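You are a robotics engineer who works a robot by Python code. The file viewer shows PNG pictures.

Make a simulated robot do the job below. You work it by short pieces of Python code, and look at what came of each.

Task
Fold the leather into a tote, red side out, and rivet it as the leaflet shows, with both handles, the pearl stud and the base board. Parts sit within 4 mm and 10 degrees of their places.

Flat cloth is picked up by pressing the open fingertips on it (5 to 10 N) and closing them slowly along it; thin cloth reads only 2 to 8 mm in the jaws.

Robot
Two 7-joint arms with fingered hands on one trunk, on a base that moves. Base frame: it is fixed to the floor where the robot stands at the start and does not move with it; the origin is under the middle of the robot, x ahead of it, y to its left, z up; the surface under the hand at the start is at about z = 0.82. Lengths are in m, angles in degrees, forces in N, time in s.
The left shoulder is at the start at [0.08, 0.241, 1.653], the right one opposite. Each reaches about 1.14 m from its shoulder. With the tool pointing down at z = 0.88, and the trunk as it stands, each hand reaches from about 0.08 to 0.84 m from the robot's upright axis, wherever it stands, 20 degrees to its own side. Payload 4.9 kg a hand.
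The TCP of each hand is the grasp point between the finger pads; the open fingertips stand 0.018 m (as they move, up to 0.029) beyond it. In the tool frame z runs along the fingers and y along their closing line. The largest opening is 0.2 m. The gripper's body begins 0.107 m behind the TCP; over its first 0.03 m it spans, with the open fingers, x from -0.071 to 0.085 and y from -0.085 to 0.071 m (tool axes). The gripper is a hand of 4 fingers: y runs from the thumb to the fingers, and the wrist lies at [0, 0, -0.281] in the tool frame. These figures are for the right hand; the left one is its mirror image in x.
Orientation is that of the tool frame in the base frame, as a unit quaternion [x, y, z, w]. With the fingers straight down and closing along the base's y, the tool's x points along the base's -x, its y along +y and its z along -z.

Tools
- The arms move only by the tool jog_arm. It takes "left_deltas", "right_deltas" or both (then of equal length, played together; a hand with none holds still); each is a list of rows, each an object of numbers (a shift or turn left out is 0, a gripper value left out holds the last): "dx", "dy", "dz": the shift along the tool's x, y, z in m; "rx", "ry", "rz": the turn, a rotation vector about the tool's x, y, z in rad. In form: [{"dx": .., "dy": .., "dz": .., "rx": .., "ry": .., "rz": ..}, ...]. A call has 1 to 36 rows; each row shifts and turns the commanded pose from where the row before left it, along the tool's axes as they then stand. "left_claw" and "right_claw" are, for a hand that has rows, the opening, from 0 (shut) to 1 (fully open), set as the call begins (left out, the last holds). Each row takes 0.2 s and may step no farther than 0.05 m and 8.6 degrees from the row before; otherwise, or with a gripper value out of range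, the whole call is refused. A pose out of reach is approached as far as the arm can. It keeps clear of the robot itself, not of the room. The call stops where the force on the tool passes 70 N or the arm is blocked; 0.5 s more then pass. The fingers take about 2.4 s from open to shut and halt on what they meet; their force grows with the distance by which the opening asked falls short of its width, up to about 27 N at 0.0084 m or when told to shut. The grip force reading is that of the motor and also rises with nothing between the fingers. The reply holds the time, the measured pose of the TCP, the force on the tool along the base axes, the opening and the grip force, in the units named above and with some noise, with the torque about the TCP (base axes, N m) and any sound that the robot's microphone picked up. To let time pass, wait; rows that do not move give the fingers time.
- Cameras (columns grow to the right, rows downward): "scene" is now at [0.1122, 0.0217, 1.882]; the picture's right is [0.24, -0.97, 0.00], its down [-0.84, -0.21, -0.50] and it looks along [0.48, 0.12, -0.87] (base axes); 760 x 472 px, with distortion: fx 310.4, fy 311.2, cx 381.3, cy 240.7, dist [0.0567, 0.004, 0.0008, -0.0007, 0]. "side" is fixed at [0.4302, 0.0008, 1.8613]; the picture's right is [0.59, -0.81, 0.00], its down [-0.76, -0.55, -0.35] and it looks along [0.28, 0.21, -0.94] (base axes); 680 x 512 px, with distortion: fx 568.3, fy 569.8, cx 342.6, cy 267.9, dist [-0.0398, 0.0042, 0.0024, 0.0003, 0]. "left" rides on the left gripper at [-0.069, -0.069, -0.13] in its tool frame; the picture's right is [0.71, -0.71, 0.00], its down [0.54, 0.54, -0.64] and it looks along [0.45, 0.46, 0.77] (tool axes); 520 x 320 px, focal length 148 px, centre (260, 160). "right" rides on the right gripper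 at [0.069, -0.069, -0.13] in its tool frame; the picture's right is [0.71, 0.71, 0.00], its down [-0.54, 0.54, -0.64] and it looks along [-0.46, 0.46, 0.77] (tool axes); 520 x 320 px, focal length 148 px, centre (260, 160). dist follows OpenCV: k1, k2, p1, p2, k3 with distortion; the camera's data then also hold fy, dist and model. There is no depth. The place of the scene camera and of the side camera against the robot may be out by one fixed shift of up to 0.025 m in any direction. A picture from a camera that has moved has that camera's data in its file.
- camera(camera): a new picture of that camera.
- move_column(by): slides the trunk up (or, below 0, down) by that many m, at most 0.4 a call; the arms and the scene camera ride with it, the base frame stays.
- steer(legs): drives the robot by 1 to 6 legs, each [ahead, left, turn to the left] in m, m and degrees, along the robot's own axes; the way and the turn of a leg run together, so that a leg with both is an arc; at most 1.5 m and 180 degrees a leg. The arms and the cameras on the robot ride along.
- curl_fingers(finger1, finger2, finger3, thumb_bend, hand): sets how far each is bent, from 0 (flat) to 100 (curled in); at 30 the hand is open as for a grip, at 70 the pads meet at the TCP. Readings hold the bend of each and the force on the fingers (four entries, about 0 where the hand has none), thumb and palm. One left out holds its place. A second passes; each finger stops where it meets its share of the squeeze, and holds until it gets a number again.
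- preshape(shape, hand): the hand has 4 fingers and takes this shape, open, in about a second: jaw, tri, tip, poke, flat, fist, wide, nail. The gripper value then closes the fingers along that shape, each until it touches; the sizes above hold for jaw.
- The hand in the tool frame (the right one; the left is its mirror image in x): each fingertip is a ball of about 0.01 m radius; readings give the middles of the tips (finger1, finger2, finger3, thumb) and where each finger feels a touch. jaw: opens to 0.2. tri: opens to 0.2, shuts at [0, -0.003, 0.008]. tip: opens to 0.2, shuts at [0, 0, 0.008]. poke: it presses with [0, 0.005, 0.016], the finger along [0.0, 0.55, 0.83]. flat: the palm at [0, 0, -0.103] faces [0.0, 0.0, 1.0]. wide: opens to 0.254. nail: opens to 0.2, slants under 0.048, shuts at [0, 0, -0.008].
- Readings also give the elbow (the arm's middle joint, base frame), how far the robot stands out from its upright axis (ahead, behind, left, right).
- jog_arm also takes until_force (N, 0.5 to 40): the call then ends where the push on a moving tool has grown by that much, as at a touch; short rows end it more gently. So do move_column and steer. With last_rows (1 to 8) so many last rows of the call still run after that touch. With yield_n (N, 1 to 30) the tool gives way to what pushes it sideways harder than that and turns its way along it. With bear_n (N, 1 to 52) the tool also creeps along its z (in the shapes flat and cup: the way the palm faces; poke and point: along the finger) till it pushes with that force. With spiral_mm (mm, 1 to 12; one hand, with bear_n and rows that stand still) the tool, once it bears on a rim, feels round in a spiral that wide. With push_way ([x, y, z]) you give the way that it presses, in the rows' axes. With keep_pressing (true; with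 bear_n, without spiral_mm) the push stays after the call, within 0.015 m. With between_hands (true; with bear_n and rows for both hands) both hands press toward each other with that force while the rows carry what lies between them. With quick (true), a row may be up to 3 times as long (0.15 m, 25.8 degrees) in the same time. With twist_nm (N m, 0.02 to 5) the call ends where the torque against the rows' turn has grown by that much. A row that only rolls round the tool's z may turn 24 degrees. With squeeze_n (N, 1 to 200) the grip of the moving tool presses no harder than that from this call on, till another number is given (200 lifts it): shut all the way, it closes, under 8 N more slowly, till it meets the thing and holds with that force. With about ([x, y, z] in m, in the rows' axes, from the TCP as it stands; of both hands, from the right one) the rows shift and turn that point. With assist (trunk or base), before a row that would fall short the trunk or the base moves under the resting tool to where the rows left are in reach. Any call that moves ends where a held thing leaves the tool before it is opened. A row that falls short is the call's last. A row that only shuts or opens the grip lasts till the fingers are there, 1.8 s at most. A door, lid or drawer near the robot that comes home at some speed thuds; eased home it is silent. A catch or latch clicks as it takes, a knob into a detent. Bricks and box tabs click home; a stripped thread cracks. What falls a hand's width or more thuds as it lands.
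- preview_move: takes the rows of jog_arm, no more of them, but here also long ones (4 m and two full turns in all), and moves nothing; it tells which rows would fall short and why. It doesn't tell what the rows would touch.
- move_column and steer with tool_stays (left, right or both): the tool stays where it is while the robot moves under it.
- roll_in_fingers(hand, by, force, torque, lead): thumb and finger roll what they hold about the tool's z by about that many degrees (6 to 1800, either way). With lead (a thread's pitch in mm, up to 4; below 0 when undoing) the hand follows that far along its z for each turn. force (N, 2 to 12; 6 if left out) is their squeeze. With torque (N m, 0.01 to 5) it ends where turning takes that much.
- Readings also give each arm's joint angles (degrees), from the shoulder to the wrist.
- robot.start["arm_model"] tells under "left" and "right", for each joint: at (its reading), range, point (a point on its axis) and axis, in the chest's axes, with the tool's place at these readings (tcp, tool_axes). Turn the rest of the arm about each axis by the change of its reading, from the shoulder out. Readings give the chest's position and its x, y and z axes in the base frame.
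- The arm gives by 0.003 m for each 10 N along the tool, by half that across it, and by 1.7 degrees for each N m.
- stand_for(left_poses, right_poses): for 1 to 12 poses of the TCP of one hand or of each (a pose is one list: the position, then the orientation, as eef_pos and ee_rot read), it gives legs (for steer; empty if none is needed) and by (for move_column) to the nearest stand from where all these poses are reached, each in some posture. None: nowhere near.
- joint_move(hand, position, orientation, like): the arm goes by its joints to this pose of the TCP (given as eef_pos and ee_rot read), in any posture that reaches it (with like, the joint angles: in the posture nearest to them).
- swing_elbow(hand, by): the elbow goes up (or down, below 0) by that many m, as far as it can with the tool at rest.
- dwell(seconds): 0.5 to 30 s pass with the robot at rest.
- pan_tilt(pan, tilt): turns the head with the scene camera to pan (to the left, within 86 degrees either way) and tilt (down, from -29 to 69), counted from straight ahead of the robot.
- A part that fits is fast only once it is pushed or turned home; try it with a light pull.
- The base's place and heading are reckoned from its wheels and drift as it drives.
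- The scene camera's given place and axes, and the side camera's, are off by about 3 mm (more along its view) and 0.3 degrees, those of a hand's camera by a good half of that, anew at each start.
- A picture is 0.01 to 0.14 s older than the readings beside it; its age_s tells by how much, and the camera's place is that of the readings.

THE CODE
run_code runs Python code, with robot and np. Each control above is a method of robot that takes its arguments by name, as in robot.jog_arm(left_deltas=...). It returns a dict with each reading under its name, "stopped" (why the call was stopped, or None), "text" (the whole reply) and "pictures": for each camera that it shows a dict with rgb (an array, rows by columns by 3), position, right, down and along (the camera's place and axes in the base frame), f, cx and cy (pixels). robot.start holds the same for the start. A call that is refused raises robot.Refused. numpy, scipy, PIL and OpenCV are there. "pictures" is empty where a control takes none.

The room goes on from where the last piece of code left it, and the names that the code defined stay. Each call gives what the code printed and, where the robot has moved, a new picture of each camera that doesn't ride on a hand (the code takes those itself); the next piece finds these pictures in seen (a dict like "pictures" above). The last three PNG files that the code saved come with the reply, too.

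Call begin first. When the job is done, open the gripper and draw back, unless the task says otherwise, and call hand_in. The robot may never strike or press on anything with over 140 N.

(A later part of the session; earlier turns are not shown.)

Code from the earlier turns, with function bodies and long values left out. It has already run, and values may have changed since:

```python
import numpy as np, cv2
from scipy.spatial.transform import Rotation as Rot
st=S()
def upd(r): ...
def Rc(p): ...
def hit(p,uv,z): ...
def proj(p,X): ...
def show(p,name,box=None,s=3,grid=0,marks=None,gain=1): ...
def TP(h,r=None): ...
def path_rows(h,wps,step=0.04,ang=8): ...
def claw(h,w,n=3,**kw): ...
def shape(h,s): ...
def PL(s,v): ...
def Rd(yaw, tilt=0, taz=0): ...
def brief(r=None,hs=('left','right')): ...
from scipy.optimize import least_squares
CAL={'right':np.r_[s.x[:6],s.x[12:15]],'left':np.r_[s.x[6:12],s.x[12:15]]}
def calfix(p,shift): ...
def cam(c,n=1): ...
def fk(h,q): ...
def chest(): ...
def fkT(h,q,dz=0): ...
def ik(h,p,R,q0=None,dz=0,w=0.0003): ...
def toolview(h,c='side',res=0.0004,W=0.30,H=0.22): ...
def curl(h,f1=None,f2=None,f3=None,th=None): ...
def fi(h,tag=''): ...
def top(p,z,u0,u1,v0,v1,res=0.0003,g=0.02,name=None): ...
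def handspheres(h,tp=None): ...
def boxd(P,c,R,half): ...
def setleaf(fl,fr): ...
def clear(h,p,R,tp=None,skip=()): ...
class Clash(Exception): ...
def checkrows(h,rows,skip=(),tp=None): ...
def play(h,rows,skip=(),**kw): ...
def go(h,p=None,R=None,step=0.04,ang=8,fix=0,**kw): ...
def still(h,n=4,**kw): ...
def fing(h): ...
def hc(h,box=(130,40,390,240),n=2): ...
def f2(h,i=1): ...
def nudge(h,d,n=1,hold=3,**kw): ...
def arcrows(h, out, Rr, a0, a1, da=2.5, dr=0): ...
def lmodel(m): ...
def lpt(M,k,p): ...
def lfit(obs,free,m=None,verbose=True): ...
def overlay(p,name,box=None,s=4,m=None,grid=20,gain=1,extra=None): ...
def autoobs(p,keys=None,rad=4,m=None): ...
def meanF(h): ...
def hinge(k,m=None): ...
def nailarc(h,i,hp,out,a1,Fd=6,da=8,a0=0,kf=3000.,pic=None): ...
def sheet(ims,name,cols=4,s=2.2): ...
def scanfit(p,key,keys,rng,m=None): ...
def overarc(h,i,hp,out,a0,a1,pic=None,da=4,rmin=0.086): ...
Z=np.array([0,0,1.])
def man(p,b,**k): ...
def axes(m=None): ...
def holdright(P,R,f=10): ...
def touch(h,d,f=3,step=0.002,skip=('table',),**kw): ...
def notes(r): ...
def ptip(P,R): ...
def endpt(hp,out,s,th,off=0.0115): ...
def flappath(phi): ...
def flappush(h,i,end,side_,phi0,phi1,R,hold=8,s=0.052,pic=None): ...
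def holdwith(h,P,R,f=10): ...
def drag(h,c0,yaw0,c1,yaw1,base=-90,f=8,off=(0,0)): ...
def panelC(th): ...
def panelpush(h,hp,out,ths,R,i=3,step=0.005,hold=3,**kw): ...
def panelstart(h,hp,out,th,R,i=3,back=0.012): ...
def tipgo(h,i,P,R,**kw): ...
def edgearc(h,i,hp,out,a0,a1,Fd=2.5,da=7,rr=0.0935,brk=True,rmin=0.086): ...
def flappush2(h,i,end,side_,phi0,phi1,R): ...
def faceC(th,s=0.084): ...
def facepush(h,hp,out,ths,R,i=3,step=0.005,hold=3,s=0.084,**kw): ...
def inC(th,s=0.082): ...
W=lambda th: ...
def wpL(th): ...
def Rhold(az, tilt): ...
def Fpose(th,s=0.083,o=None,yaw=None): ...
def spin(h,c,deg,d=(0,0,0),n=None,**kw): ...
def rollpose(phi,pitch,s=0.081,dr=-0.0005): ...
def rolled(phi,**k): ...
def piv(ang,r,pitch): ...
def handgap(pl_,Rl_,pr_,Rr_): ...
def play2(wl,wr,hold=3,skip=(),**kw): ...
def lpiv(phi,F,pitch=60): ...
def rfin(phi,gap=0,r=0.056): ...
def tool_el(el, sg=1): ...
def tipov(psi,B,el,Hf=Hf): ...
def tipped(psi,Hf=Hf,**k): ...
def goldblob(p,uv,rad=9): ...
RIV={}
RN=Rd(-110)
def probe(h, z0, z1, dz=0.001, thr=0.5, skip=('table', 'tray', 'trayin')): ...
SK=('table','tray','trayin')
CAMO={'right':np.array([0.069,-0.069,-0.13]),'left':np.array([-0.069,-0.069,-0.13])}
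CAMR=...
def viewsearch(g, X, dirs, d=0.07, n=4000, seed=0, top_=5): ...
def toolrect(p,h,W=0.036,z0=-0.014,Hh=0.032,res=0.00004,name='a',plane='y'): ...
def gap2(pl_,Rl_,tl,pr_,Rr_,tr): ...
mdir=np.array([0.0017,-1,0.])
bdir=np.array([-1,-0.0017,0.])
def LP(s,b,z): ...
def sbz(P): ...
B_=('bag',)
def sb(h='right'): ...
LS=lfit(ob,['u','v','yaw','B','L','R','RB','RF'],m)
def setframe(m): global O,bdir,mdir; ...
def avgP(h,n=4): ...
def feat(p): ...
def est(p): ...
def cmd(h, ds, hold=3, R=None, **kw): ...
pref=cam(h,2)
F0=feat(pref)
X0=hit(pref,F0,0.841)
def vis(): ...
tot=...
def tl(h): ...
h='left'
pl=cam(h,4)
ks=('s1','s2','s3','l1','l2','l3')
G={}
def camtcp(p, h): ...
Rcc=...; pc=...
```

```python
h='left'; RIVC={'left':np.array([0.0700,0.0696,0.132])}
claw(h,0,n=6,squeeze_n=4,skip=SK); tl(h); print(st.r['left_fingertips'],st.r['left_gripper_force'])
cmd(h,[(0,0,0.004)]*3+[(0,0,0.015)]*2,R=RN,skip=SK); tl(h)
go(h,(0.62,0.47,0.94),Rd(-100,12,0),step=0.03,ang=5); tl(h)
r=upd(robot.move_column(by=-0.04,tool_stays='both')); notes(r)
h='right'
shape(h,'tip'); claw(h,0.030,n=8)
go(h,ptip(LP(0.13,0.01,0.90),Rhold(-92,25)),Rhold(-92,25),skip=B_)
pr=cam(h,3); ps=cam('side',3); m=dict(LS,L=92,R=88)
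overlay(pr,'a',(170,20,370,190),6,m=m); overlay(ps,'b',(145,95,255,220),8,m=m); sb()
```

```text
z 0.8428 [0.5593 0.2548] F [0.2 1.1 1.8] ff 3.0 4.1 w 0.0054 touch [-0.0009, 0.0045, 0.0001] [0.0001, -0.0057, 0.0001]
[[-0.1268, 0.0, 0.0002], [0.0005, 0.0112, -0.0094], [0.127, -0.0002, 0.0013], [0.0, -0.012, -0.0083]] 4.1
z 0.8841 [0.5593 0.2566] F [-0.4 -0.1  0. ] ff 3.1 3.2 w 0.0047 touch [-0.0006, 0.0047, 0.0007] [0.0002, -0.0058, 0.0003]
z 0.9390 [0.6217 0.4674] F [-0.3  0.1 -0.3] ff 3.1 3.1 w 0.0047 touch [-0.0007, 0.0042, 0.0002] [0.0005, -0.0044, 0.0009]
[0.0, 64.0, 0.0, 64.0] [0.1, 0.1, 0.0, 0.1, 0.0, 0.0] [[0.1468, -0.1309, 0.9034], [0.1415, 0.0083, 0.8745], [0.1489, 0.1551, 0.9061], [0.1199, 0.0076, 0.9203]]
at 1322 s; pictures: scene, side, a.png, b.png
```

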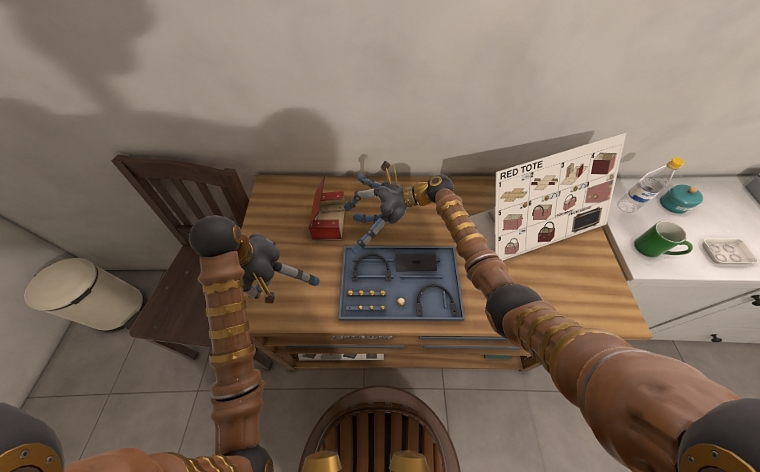

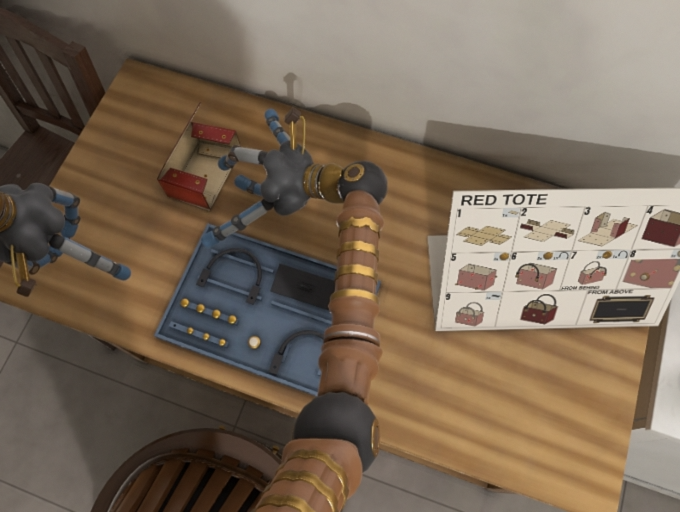

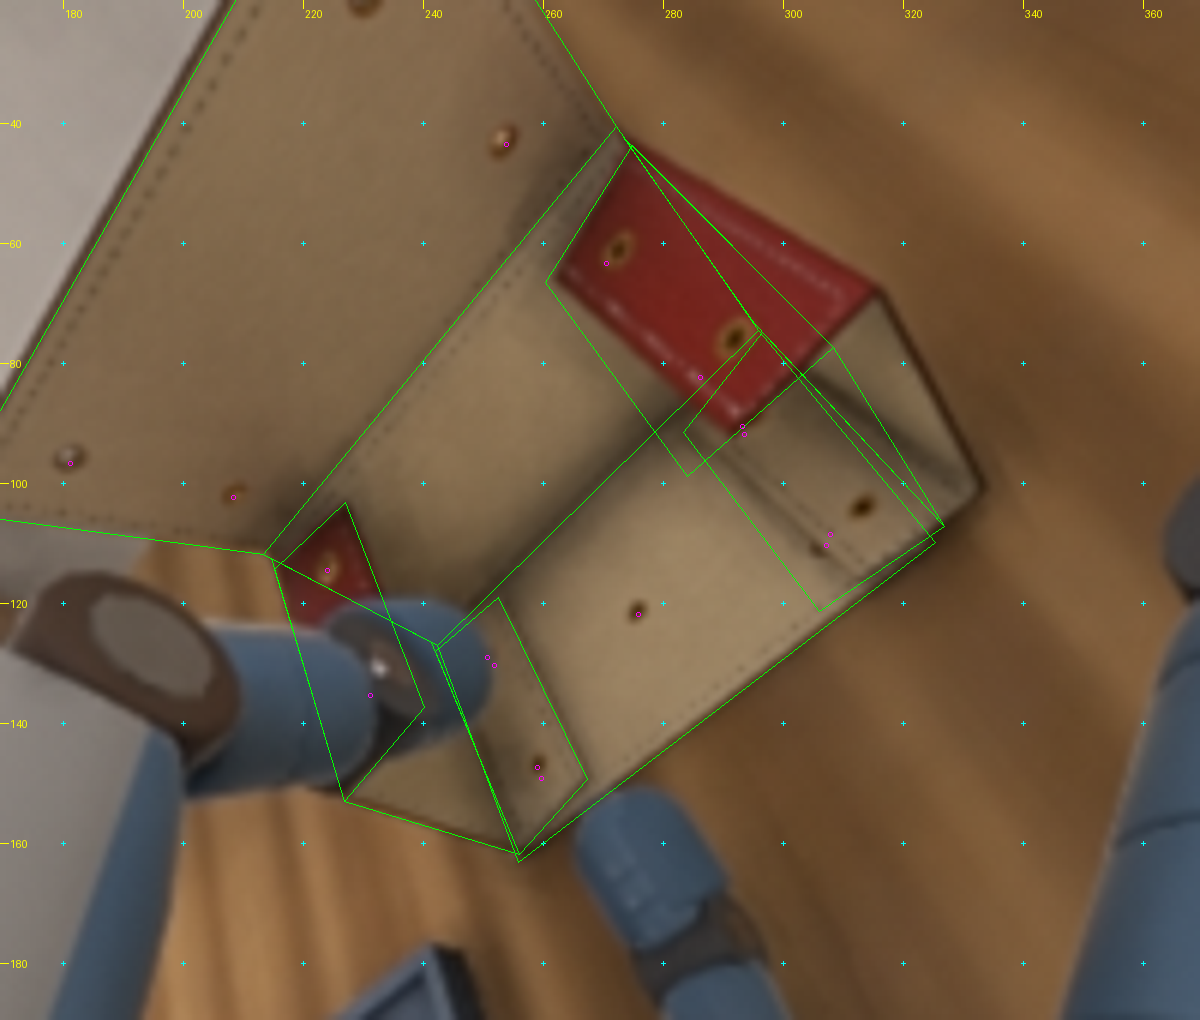

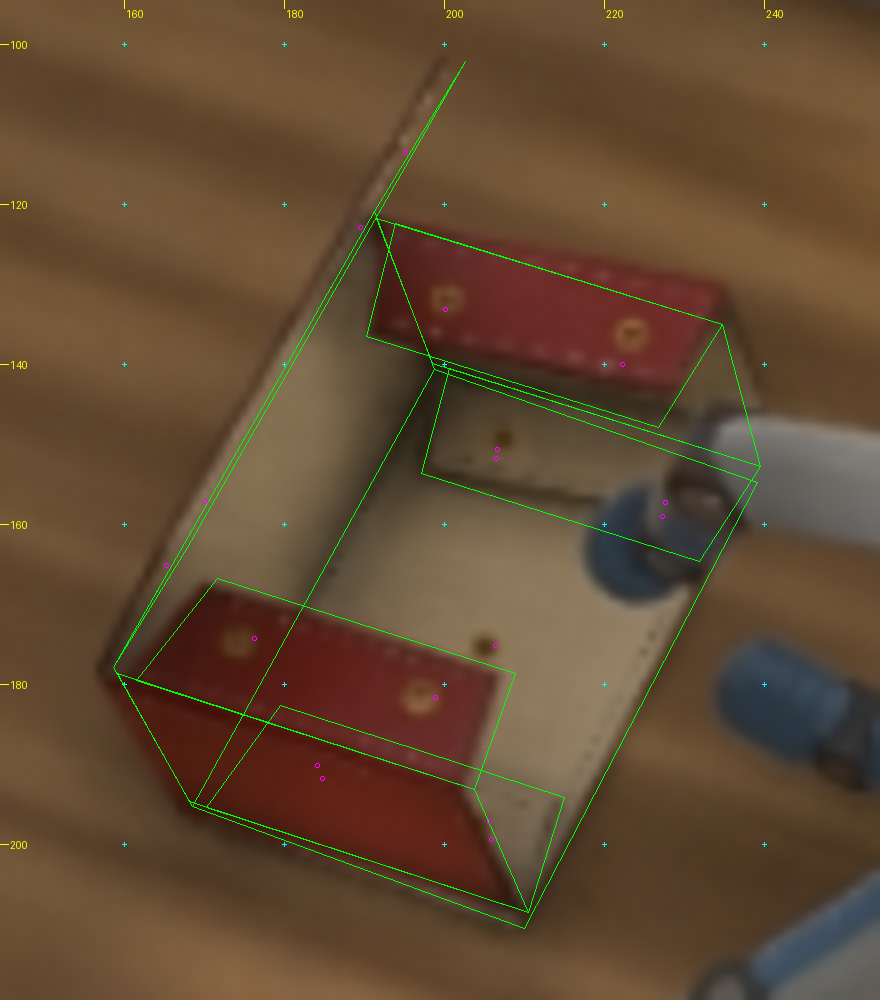

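```python
h='right'; AZ=np.degrees(np.arctan2(mdir[1],mdir[0])); print(AZ)
def thumbwp(B,b,el,s=0.080,gap=0,az=None):
    f=np.radians(B); R=Rhold(AZ if az is None else az,el)
    P=LP(s*np.sin(f)-(0.0113+gap)*np.cos(f),b,0.8942+s*np.cos(f)+(0.0113+gap)*np.sin(f))
    return P-R.apply(np.array(st.r[HH+'_fingertips'][3])),R
HH='right'
p,R=thumbwp(26,0.048,55,gap=0.006)
go(h,p+mdir*0.075+Z*0.0,Rhold(AZ,45),skip=B_); go(h,p+mdir*0.018+Z*0.035,R,skip=B_); sb()
go(h,p,R,skip=B_,step=0.01); sb(); i0=hc(h,(150,40,370,220))
for Bs in (np.arange(30,61,3),np.arange(63,85,3)):
    play(h,path_rows(h,[thumbwp(t,0.048,55) for t in Bs])+[dict(dx=0)]*3,skip=B_); sb()
i1=hc(h,(150,40,370,220))
play(h,path_rows(h,[thumbwp(86,0.048,e) for e in np.arange(52,21,-3)])+[dict(dx=0)]*3,skip=B_); sb()
pr=cam(h,3); ps=cam('side',3); m=dict(LS,L=92,R=81,B=86)
sheet([i0,i1],'c',2,3); overlay(pr,'a',(200,30,380,200),6,m=m); overlay(ps,'b',(145,95,255,220),8,m=m)
```

```text
-91.19793664799695
[0.0, 64.0, 0.0, 64.0] [0.0, 0.0, 0.0, 0.0, 0.0, 0.0] [[0.0685, -0.0901, 1.0072], [0.0804, 0.0494, 0.9813], [0.0733, 0.1959, 1.0143], [0.0388, 0.0489, 1.0101]]
[0.0, 64.0, 0.0, 64.0] [0.0, 0.0, 0.0, 0.0, 0.0, 0.0] [[0.0483, -0.0898, 0.9703], [0.0604, 0.0494, 0.9432], [0.0535, 0.1962, 0.9749], [0.0188, 0.0493, 0.9721]]
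[0.0, 64.0, 0.0, 64.0] [0.0, 0.0, 0.0, 0.1, 0.4, 0.0] [[0.0929, -0.0924, 0.9434], [0.1041, 0.0469, 0.9162], [0.0963, 0.1936, 0.9479], [0.0626, 0.0465, 0.945]]
[0.0, 64.0, 0.0, 64.0] [0.1, 0.0, 0.1, 0.0, 0.2, 0.0] [[0.1108, -0.0897, 0.9123], [0.122, 0.0496, 0.8851], [0.1141, 0.1963, 0.9168], [0.0804, 0.0492, 0.9139]]
[0.0, 64.0, 0.0, 64.0] [0.1, 0.1, 0.0, 0.1, 0.2, 0.0] [[0.1029, -0.0915, 0.8936], [0.0978, 0.0479, 0.8651], [0.1088, 0.1945, 0.8963], [0.0794, 0.0484, 0.9102]]
at 1334 s; pictures: scene, side, c.png, a.png, b.png
```

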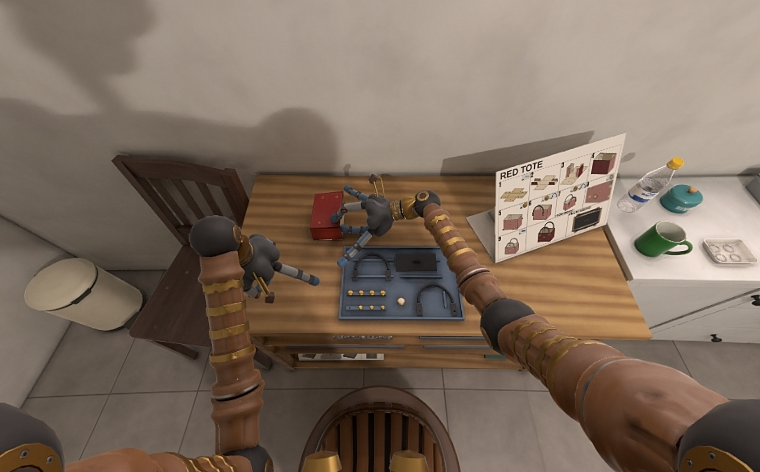

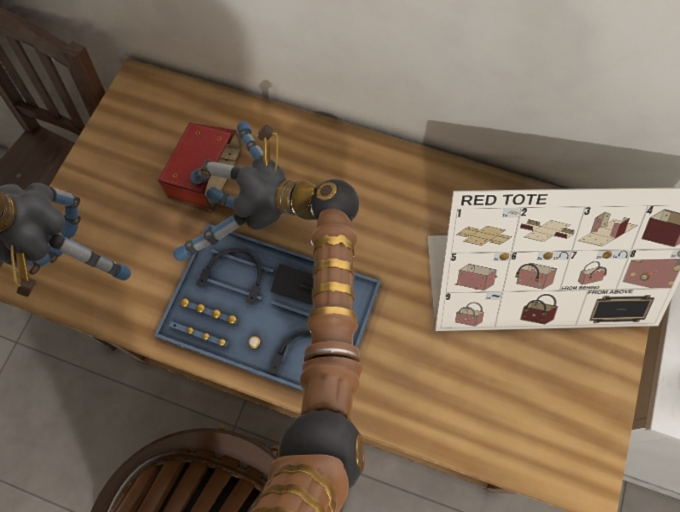

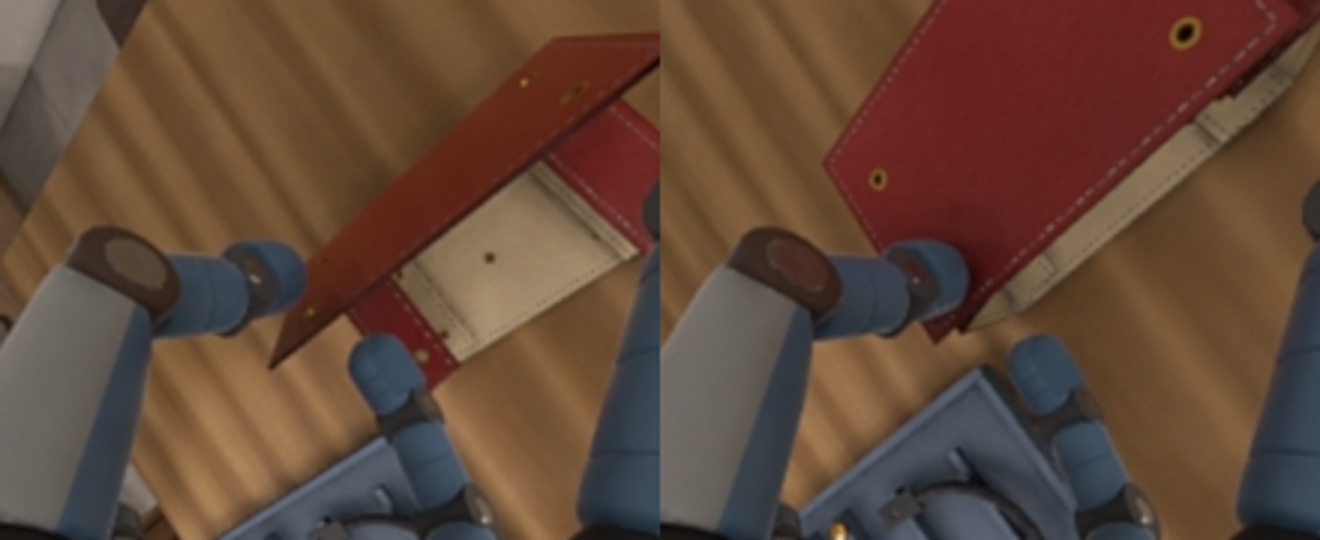

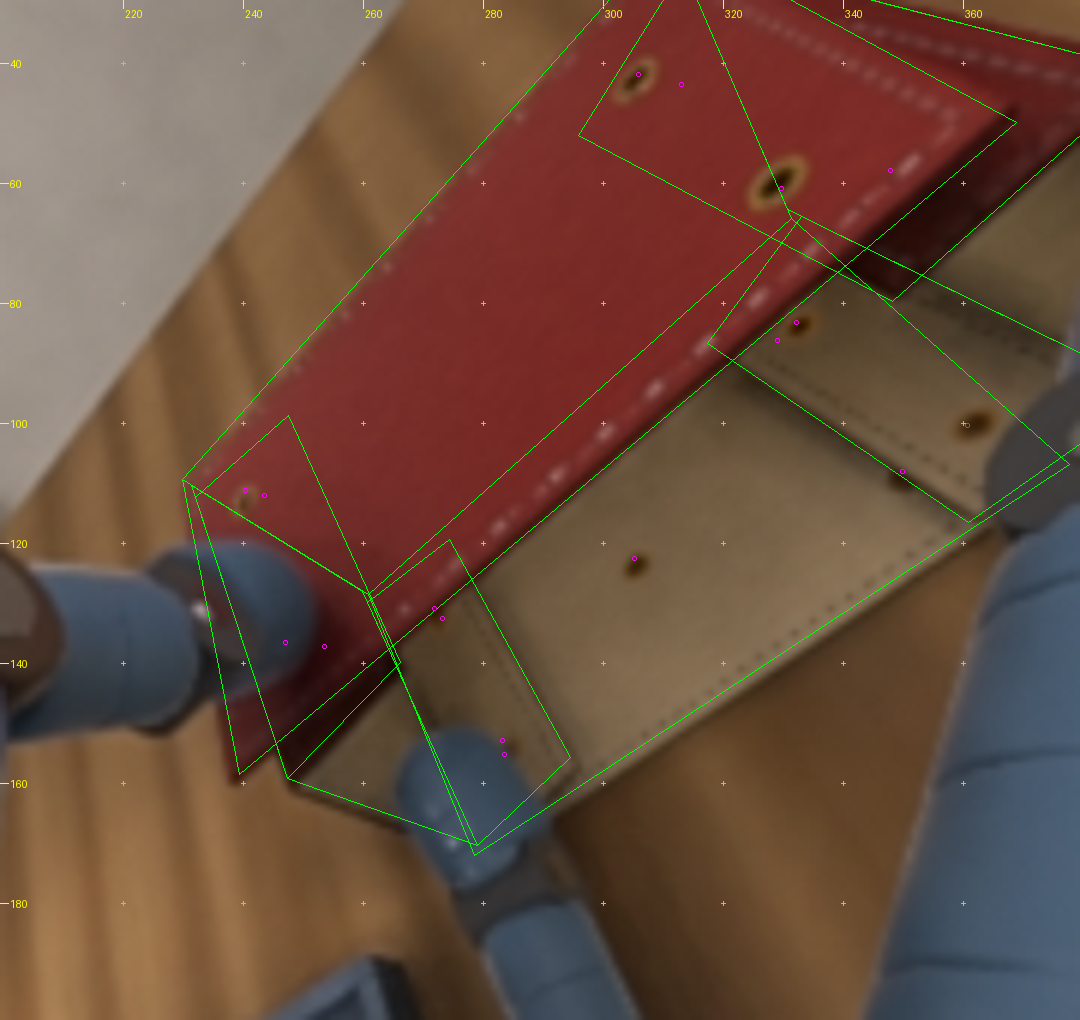

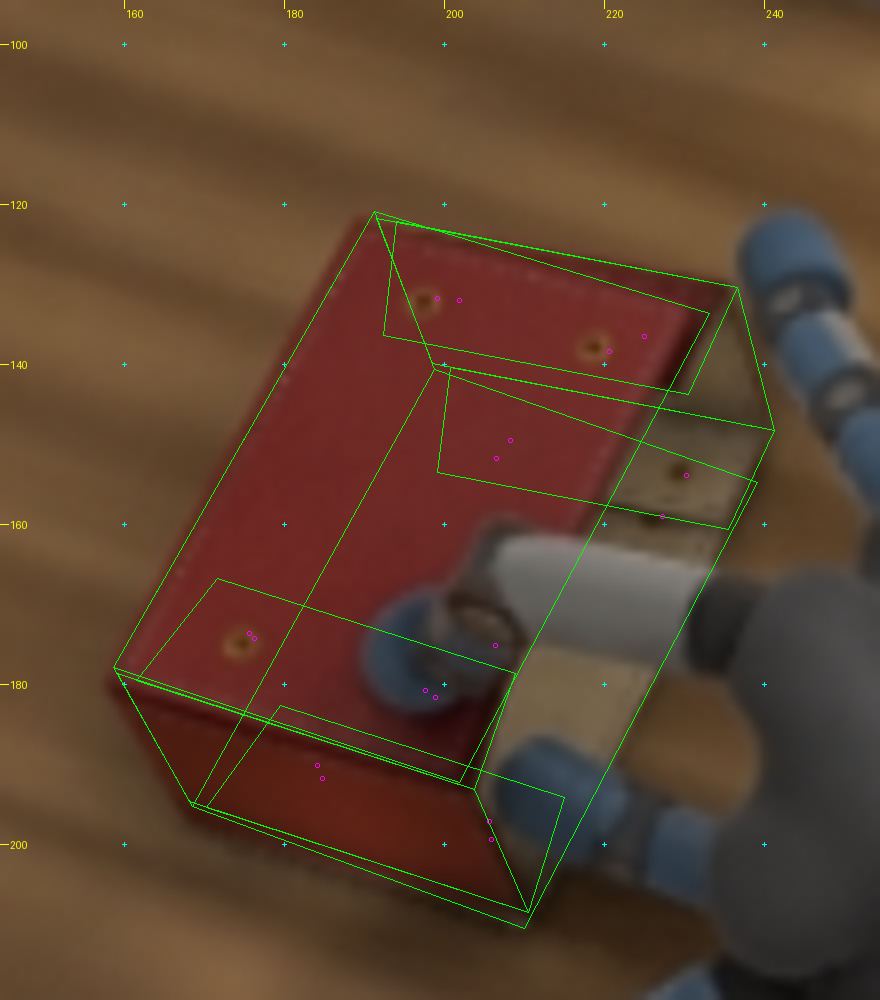

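```python
h='right'
play(h,path_rows(h,[thumbwp(89,0.047,e,s=0.077) for e in (19,16)],step=0.003)+[dict(dx=0)]*3,skip=B_); sb()
curl(h,f2=70); sb()
print([(y,round(gap2(LP(0.0278,0.0507,0.8955+0.005),Rd(y),np.array(st.r['left_fingertips']),*TP('right'),np.array(st.r['right_fingertips'])),3)) for y in range(-160,1,10)])
```

```text
[0.0, 64.0, 0.0, 64.0] [0.0, 0.0, 0.1, 0.0, 0.1, 0.0] [[0.0975, -0.092, 0.8853], [0.0899, 0.0474, 0.8576], [0.1046, 0.194, 0.8876], [0.0763, 0.0479, 0.9043]]
[0.0, 70.0, 0.0, 64.0] [0.0, 0.1, 0.0, 0.0, 0.2, 0.1] [[0.0975, -0.092, 0.8852], [0.086, 0.0468, 0.872], [0.1046, 0.194, 0.8875], [0.0763, 0.0479, 0.9042]]
[(-160, -0.003), (-150, 0.004), (-140, 0.011), (-130, 0.013), (-120, 0.018), (-110, 0.01), (-100, -0.006), (-90, -0.021), (-80, -0.01), (-70, 0.006), (-60, 0.017), (-50, 0.012), (-40, 0.014), (-30, 0.008), (-20, 0.001), (-10, -0.007), (0, -0.013)]
at 1337 s; pictures: scene, side
```

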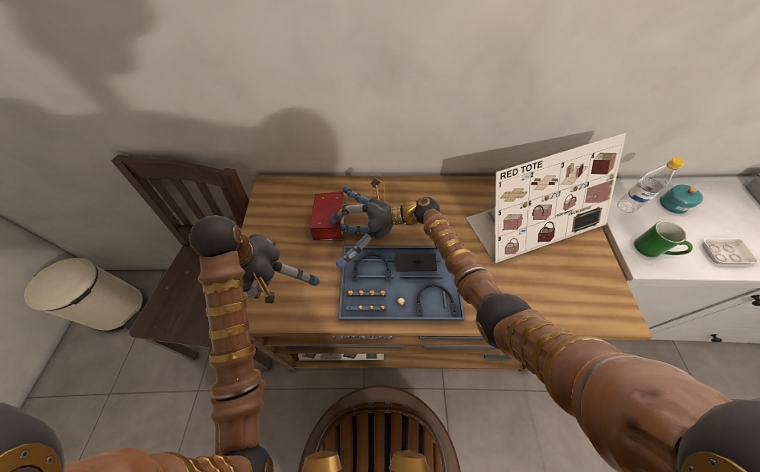

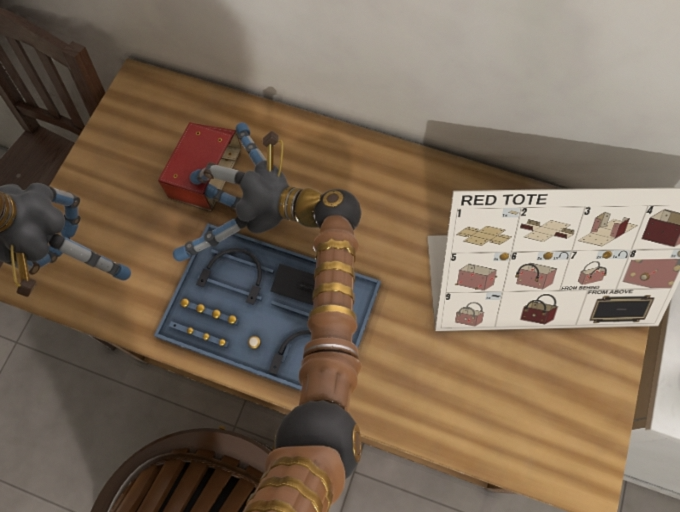

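```python
h='left'; RI=Rd(-122); HOLE=LP(0.0278,0.0507,0.8953)
go(h,(0.72,0.50,0.97),Rd(-115,8,0),step=0.03,ang=5,skip=B_); go(h,HOLE+[0,0.05,0.06],RI,step=0.025,ang=5,skip=B_)
still(h,2); pl0=cam(h,4)
go(h,HOLE+[0.02,0.02,0.03],RI,step=0.015,skip=B_); still(h,2); pl=cam(h,4); tl(h); brief(hs=h); print(handgap(*TP('left'),*TP('right')))
m=dict(LS,L=90,R=81,B=90)
overlay(pl0,'b',(120,40,320,200),6,m=m); show(pl,'a',(160,80,310,190),8,grid=10)
```

```text
z 0.9227 [0.8404 0.3824] F [-0.3  0.2 -0.1] ff 3.4 3.5 w 0.003 touch [-0.0016, 0.0056, 0.0009] [-0.0001, -0.0049, 0.0024]
t=1344.1 stopped=None
 left p=[0.8404 0.3824 0.9227] z=[ 0.003  0.003 -1.   ] y=[ 0.849 -0.529  0.001] F=[ 0.1 -0.   0.1] w=0.0030 gf=3.8 ff=[0.0, 3.4, 0.0, 0.0, 3.5, 0.1] J=[  28   31  -45   86   22 -107  -13]
0.02150890731992724
at 1344 s; pictures: scene, side, b.png, a.png
```

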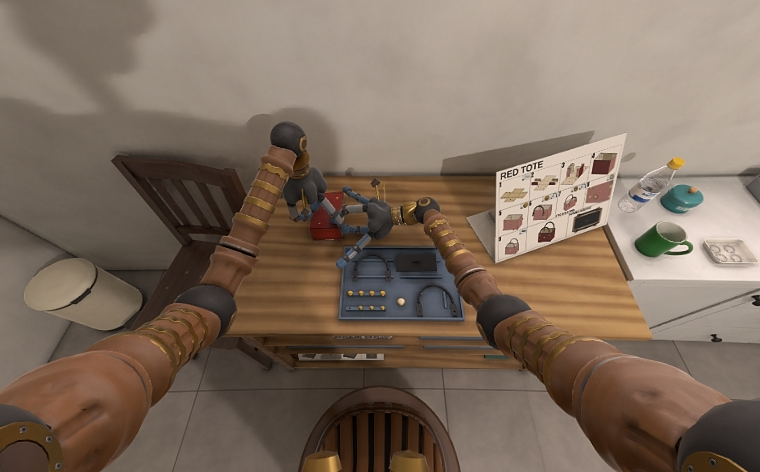

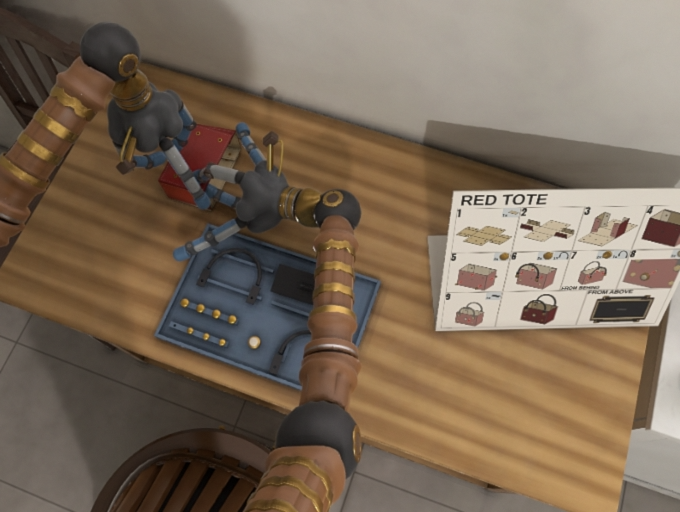

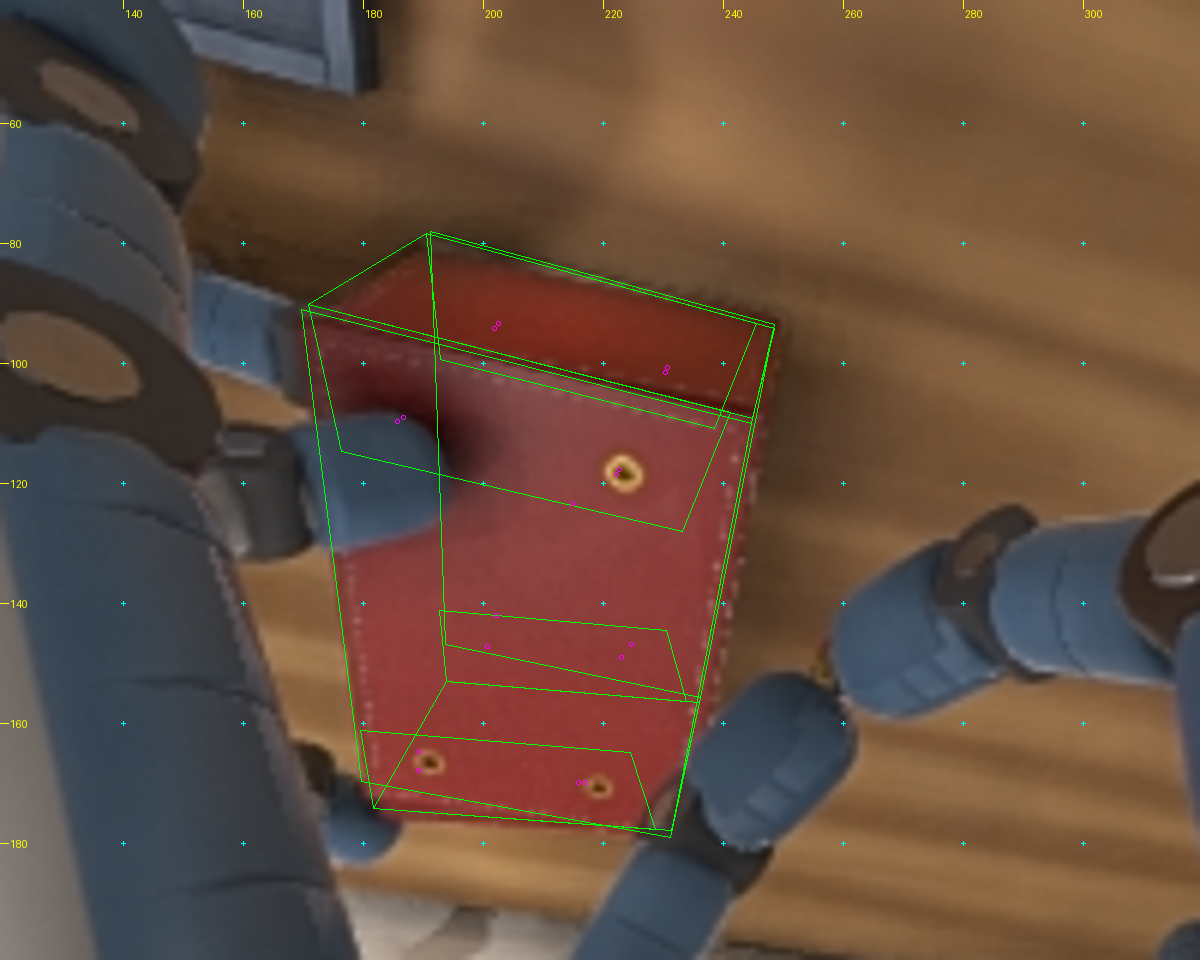

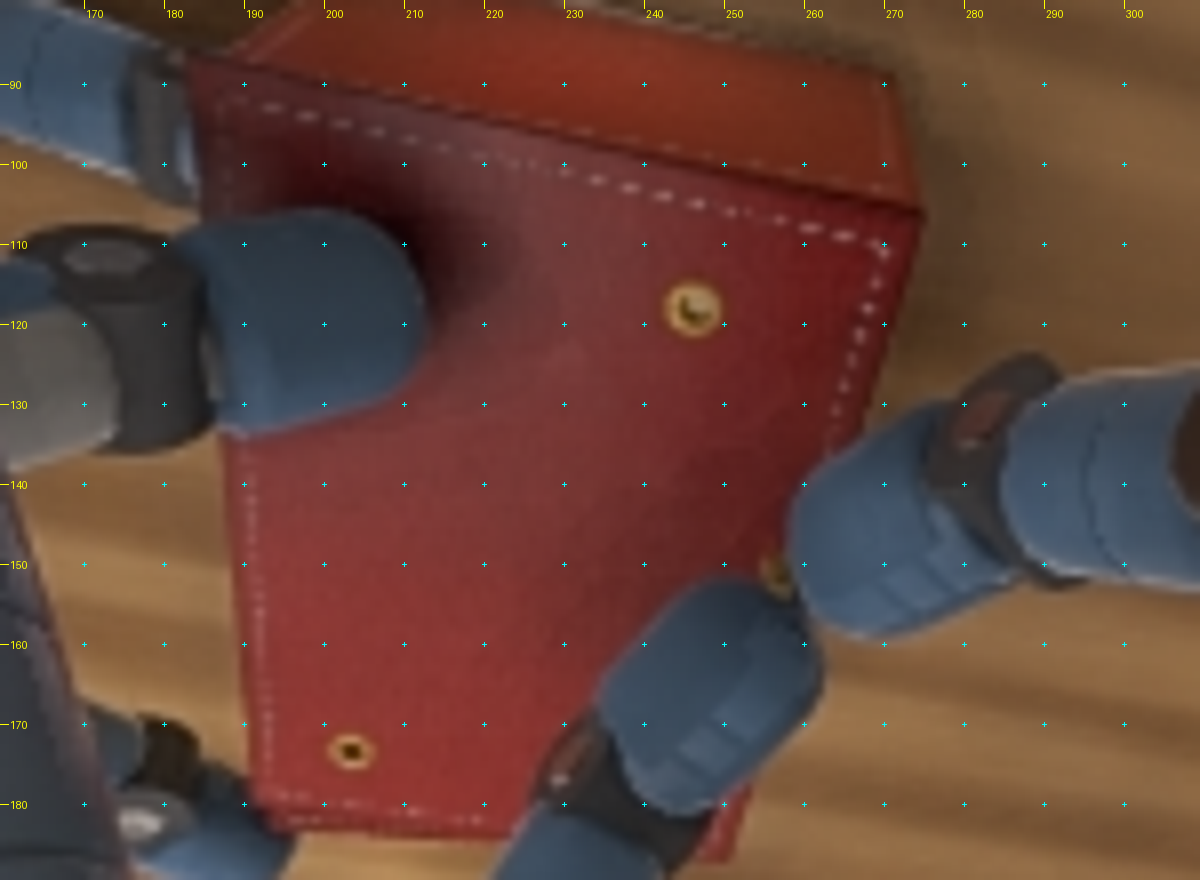

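```python
pr=cam('right',4); pl_,Rl_=TP('left'); uv=proj(pr,pl_)[0]; print(uv)
show(pr,'b',(uv[0]-50,uv[1]-35,uv[0]+50,uv[1]+55),9,marks=proj(pr,[pl_,pl_+Rl_.apply([0,0,0.012])]))
show(pl,'a',(170,55,290,130),10,grid=10,gain=1.4)
show(pr,'c',(225,125,305,195),12,grid=10,gain=1.5); print(st.r['left_fingertips'])
```

```text
[234.5521  80.3192]
[[-0.1254, 0.0002, 0.0013], [0.0012, 0.0124, -0.0076], [0.1255, -0.0006, 0.0012], [-0.0001, -0.0113, -0.0072]]
at 1344 s; pictures: b.png, a.png, c.png
```

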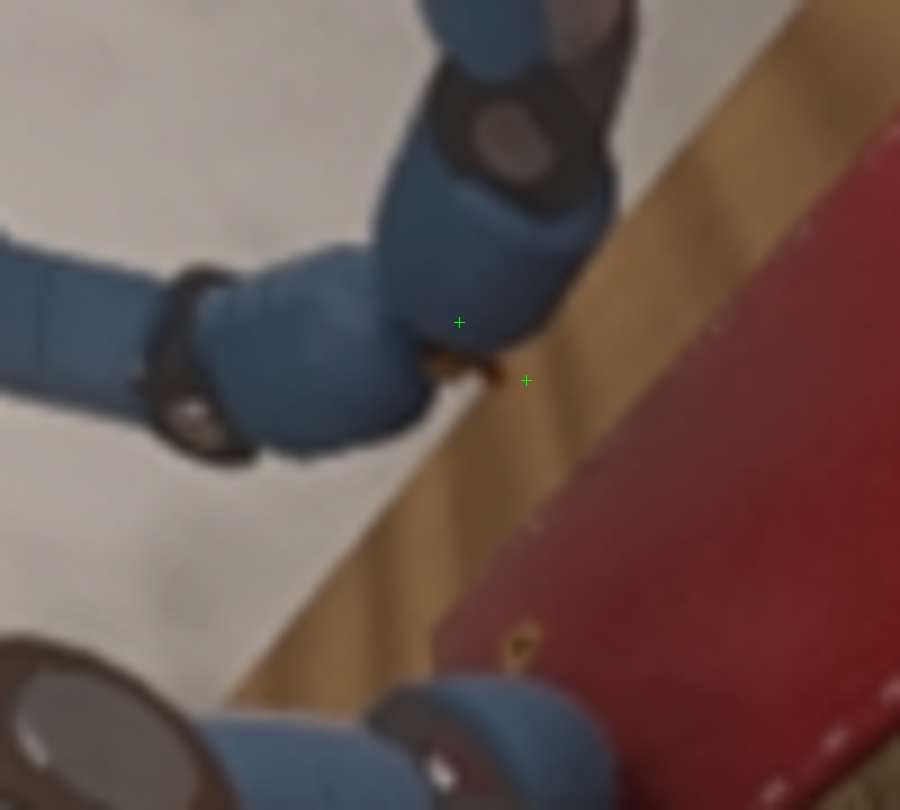

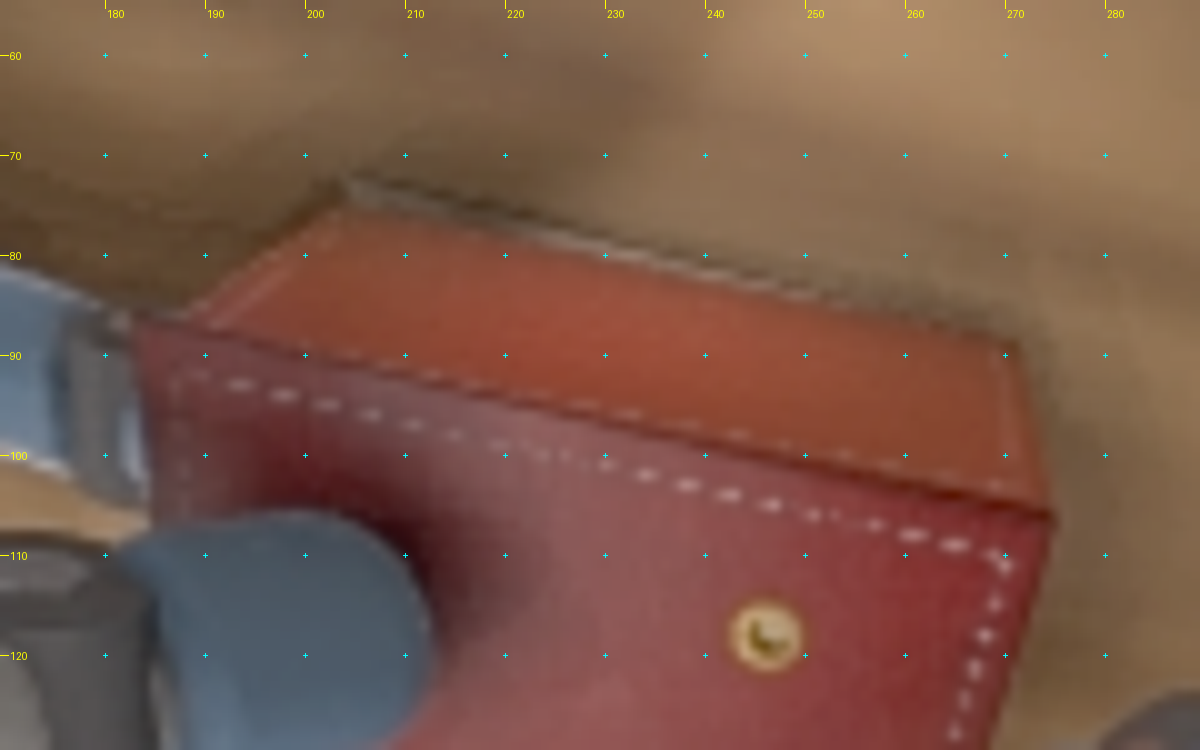

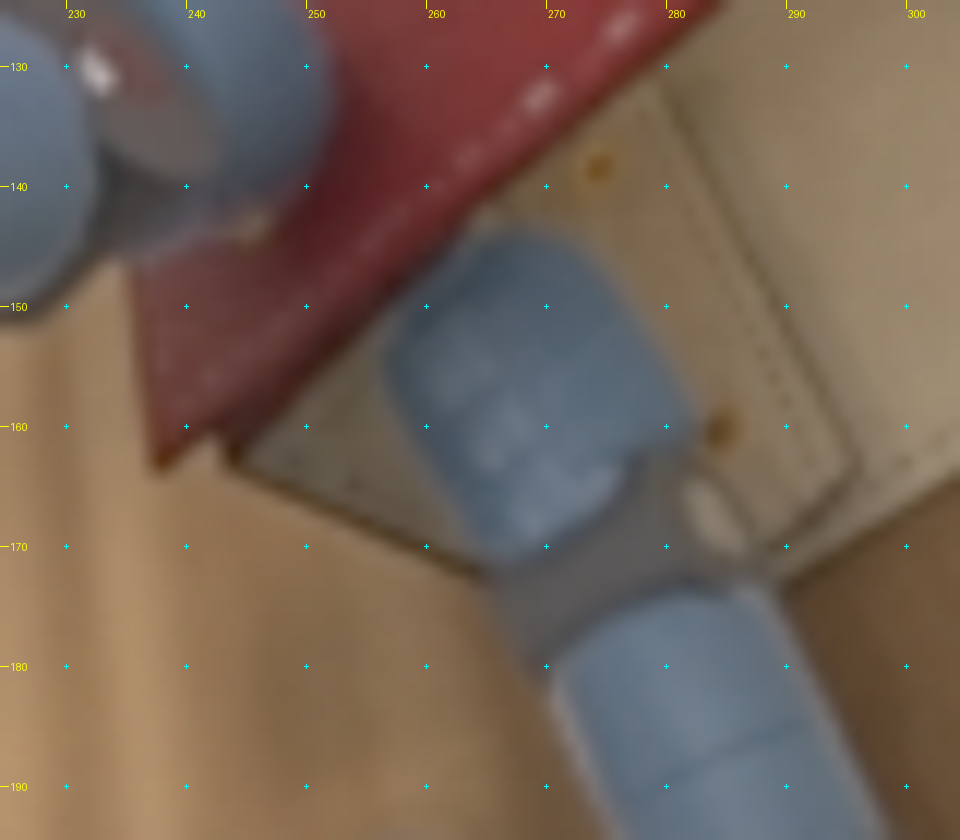

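```python
h='right'; ims=[];ims2=[]
for d in (0.005,0.003,0.002):
    cmd(h,[bdir*d/2]*2,skip=B_); sb()
    ims.append(cam('left',3)['rgb'][60:125,170:285]); ims2.append(cam('right',3)['rgb'][130:195,215:330])
sheet([(255*(i/255.)**0.7).astype(np.uint8) for i in ims+ims2],'a',3,4.5)
```

```text
[0.0, 70.0, 0.0, 64.0] [0.1, 0.0, 0.0, 0.0, 0.2, 0.0] [[0.0982, -0.0872, 0.8866], [0.0863, 0.0515, 0.8734], [0.1045, 0.1988, 0.889], [0.0766, 0.0527, 0.9056]]
[0.0, 70.0, 0.0, 64.0] [0.3, 0.1, 0.0, 0.0, 0.2, 0.0] [[0.0977, -0.0852, 0.8862], [0.0859, 0.0536, 0.873], [0.104, 0.2008, 0.8886], [0.0761, 0.0547, 0.9052]]
[0.0, 70.0, 0.0, 64.0] [0.2, 0.1, 0.0, 0.1, 0.3, 0.0] [[0.0976, -0.082, 0.8871], [0.0857, 0.0568, 0.8739], [0.1039, 0.204, 0.8895], [0.076, 0.0579, 0.9061]]
at 1347 s; pictures: scene, side, a.png
```

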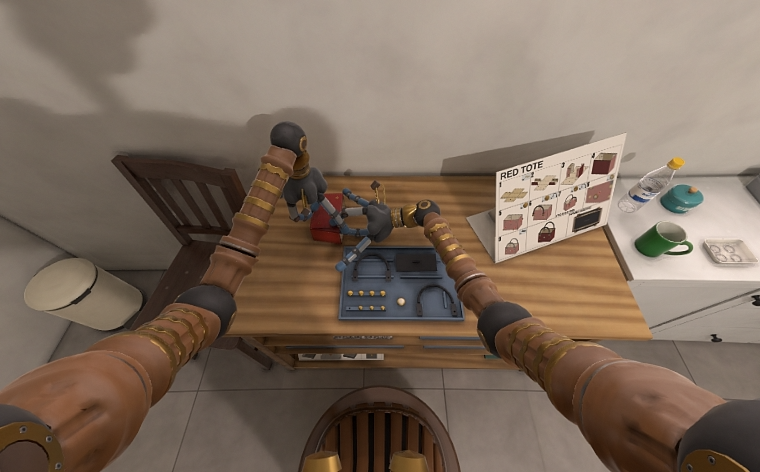

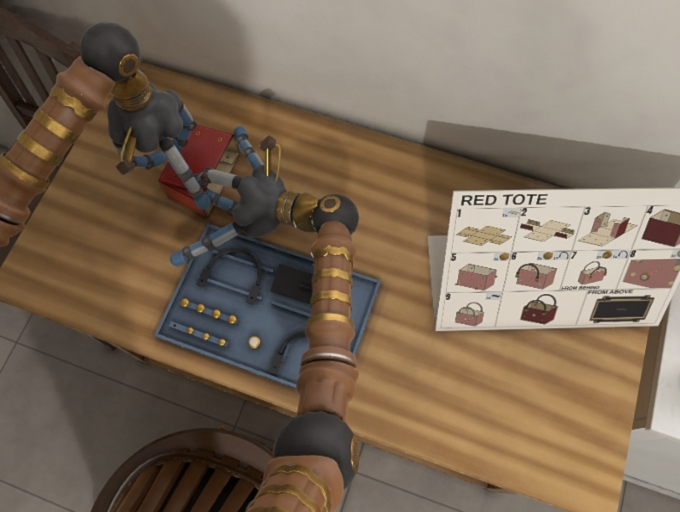

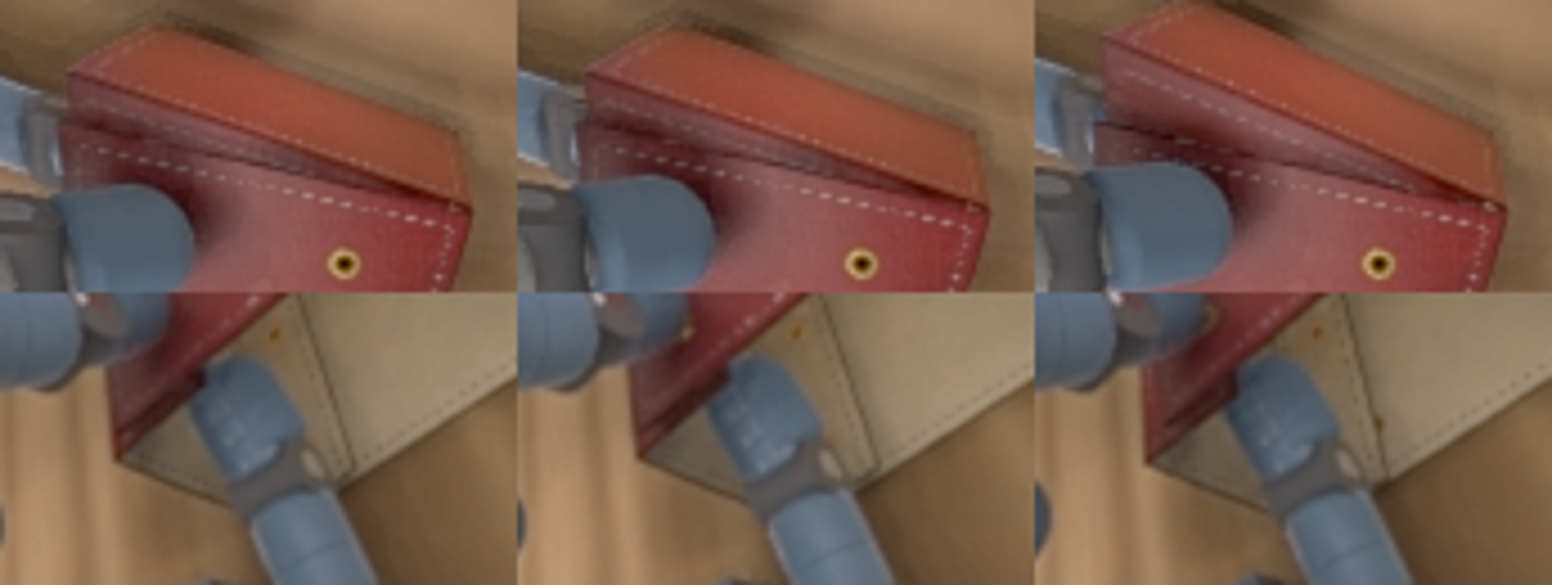

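```python
RI=Rd(-138)
go('left',HOLE+[0.02,0.05,0.045],RI,step=0.015,ang=5,skip=B_)
h='right'; cmd(h,[-bdir*0.004]*2,skip=B_); sb()
for bd in (25,45,54):
    curl(h,f3=bd); sb()
ims=[cam('left',3)['rgb'][40:150,150:300],cam('right',3)['rgb'][100:210,190:340]]
sheet([(255*(i/255.)**0.7).astype(np.uint8) for i in ims],'a',2,5); tl('left'); print(handgap(*TP('left'),*TP('right')))
```

```text
[0.0, 70.0, 0.0, 64.0] [0.0, 0.0, 0.0, 0.1, 0.1, 0.0] [[0.0973, -0.0916, 0.888], [0.0856, 0.0472, 0.8746], [0.1039, 0.1944, 0.8899], [0.0759, 0.0483, 0.9068]]
[0.0, 70.0, 23.0, 64.0] [0.1, 0.0, 0.0, 0.0, 0.1, 0.1] [[0.0973, -0.0916, 0.8878], [0.0856, 0.0472, 0.8744], [0.0866, 0.1672, 0.886], [0.0759, 0.0483, 0.9066]]
[0.0, 70.0, 38.0, 64.0] [0.0, 0.1, 0.0, 0.1, 0.2, 0.2] [[0.0973, -0.0916, 0.8878], [0.0856, 0.0472, 0.8744], [0.0791, 0.1367, 0.8828], [0.0759, 0.0483, 0.9066]]
[0.0, 70.0, 53.0, 64.0] [0.0, 0.0, 0.1, 0.0, 0.2, 0.0] [[0.0973, -0.0916, 0.8878], [0.0856, 0.0472, 0.8744], [0.0817, 0.099, 0.8841], [0.0759, 0.0483, 0.9066]]
z 0.9419 [0.8403 0.4117] F [-0.1 -0.1 -0.1] ff 3.5 3.4 w 0.003 touch [-0.0004, 0.0056, 0.0008] [-0.0009, -0.0052, 0.0016]
0.04177202450277202
at 1353 s; pictures: scene, side, a.png
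```

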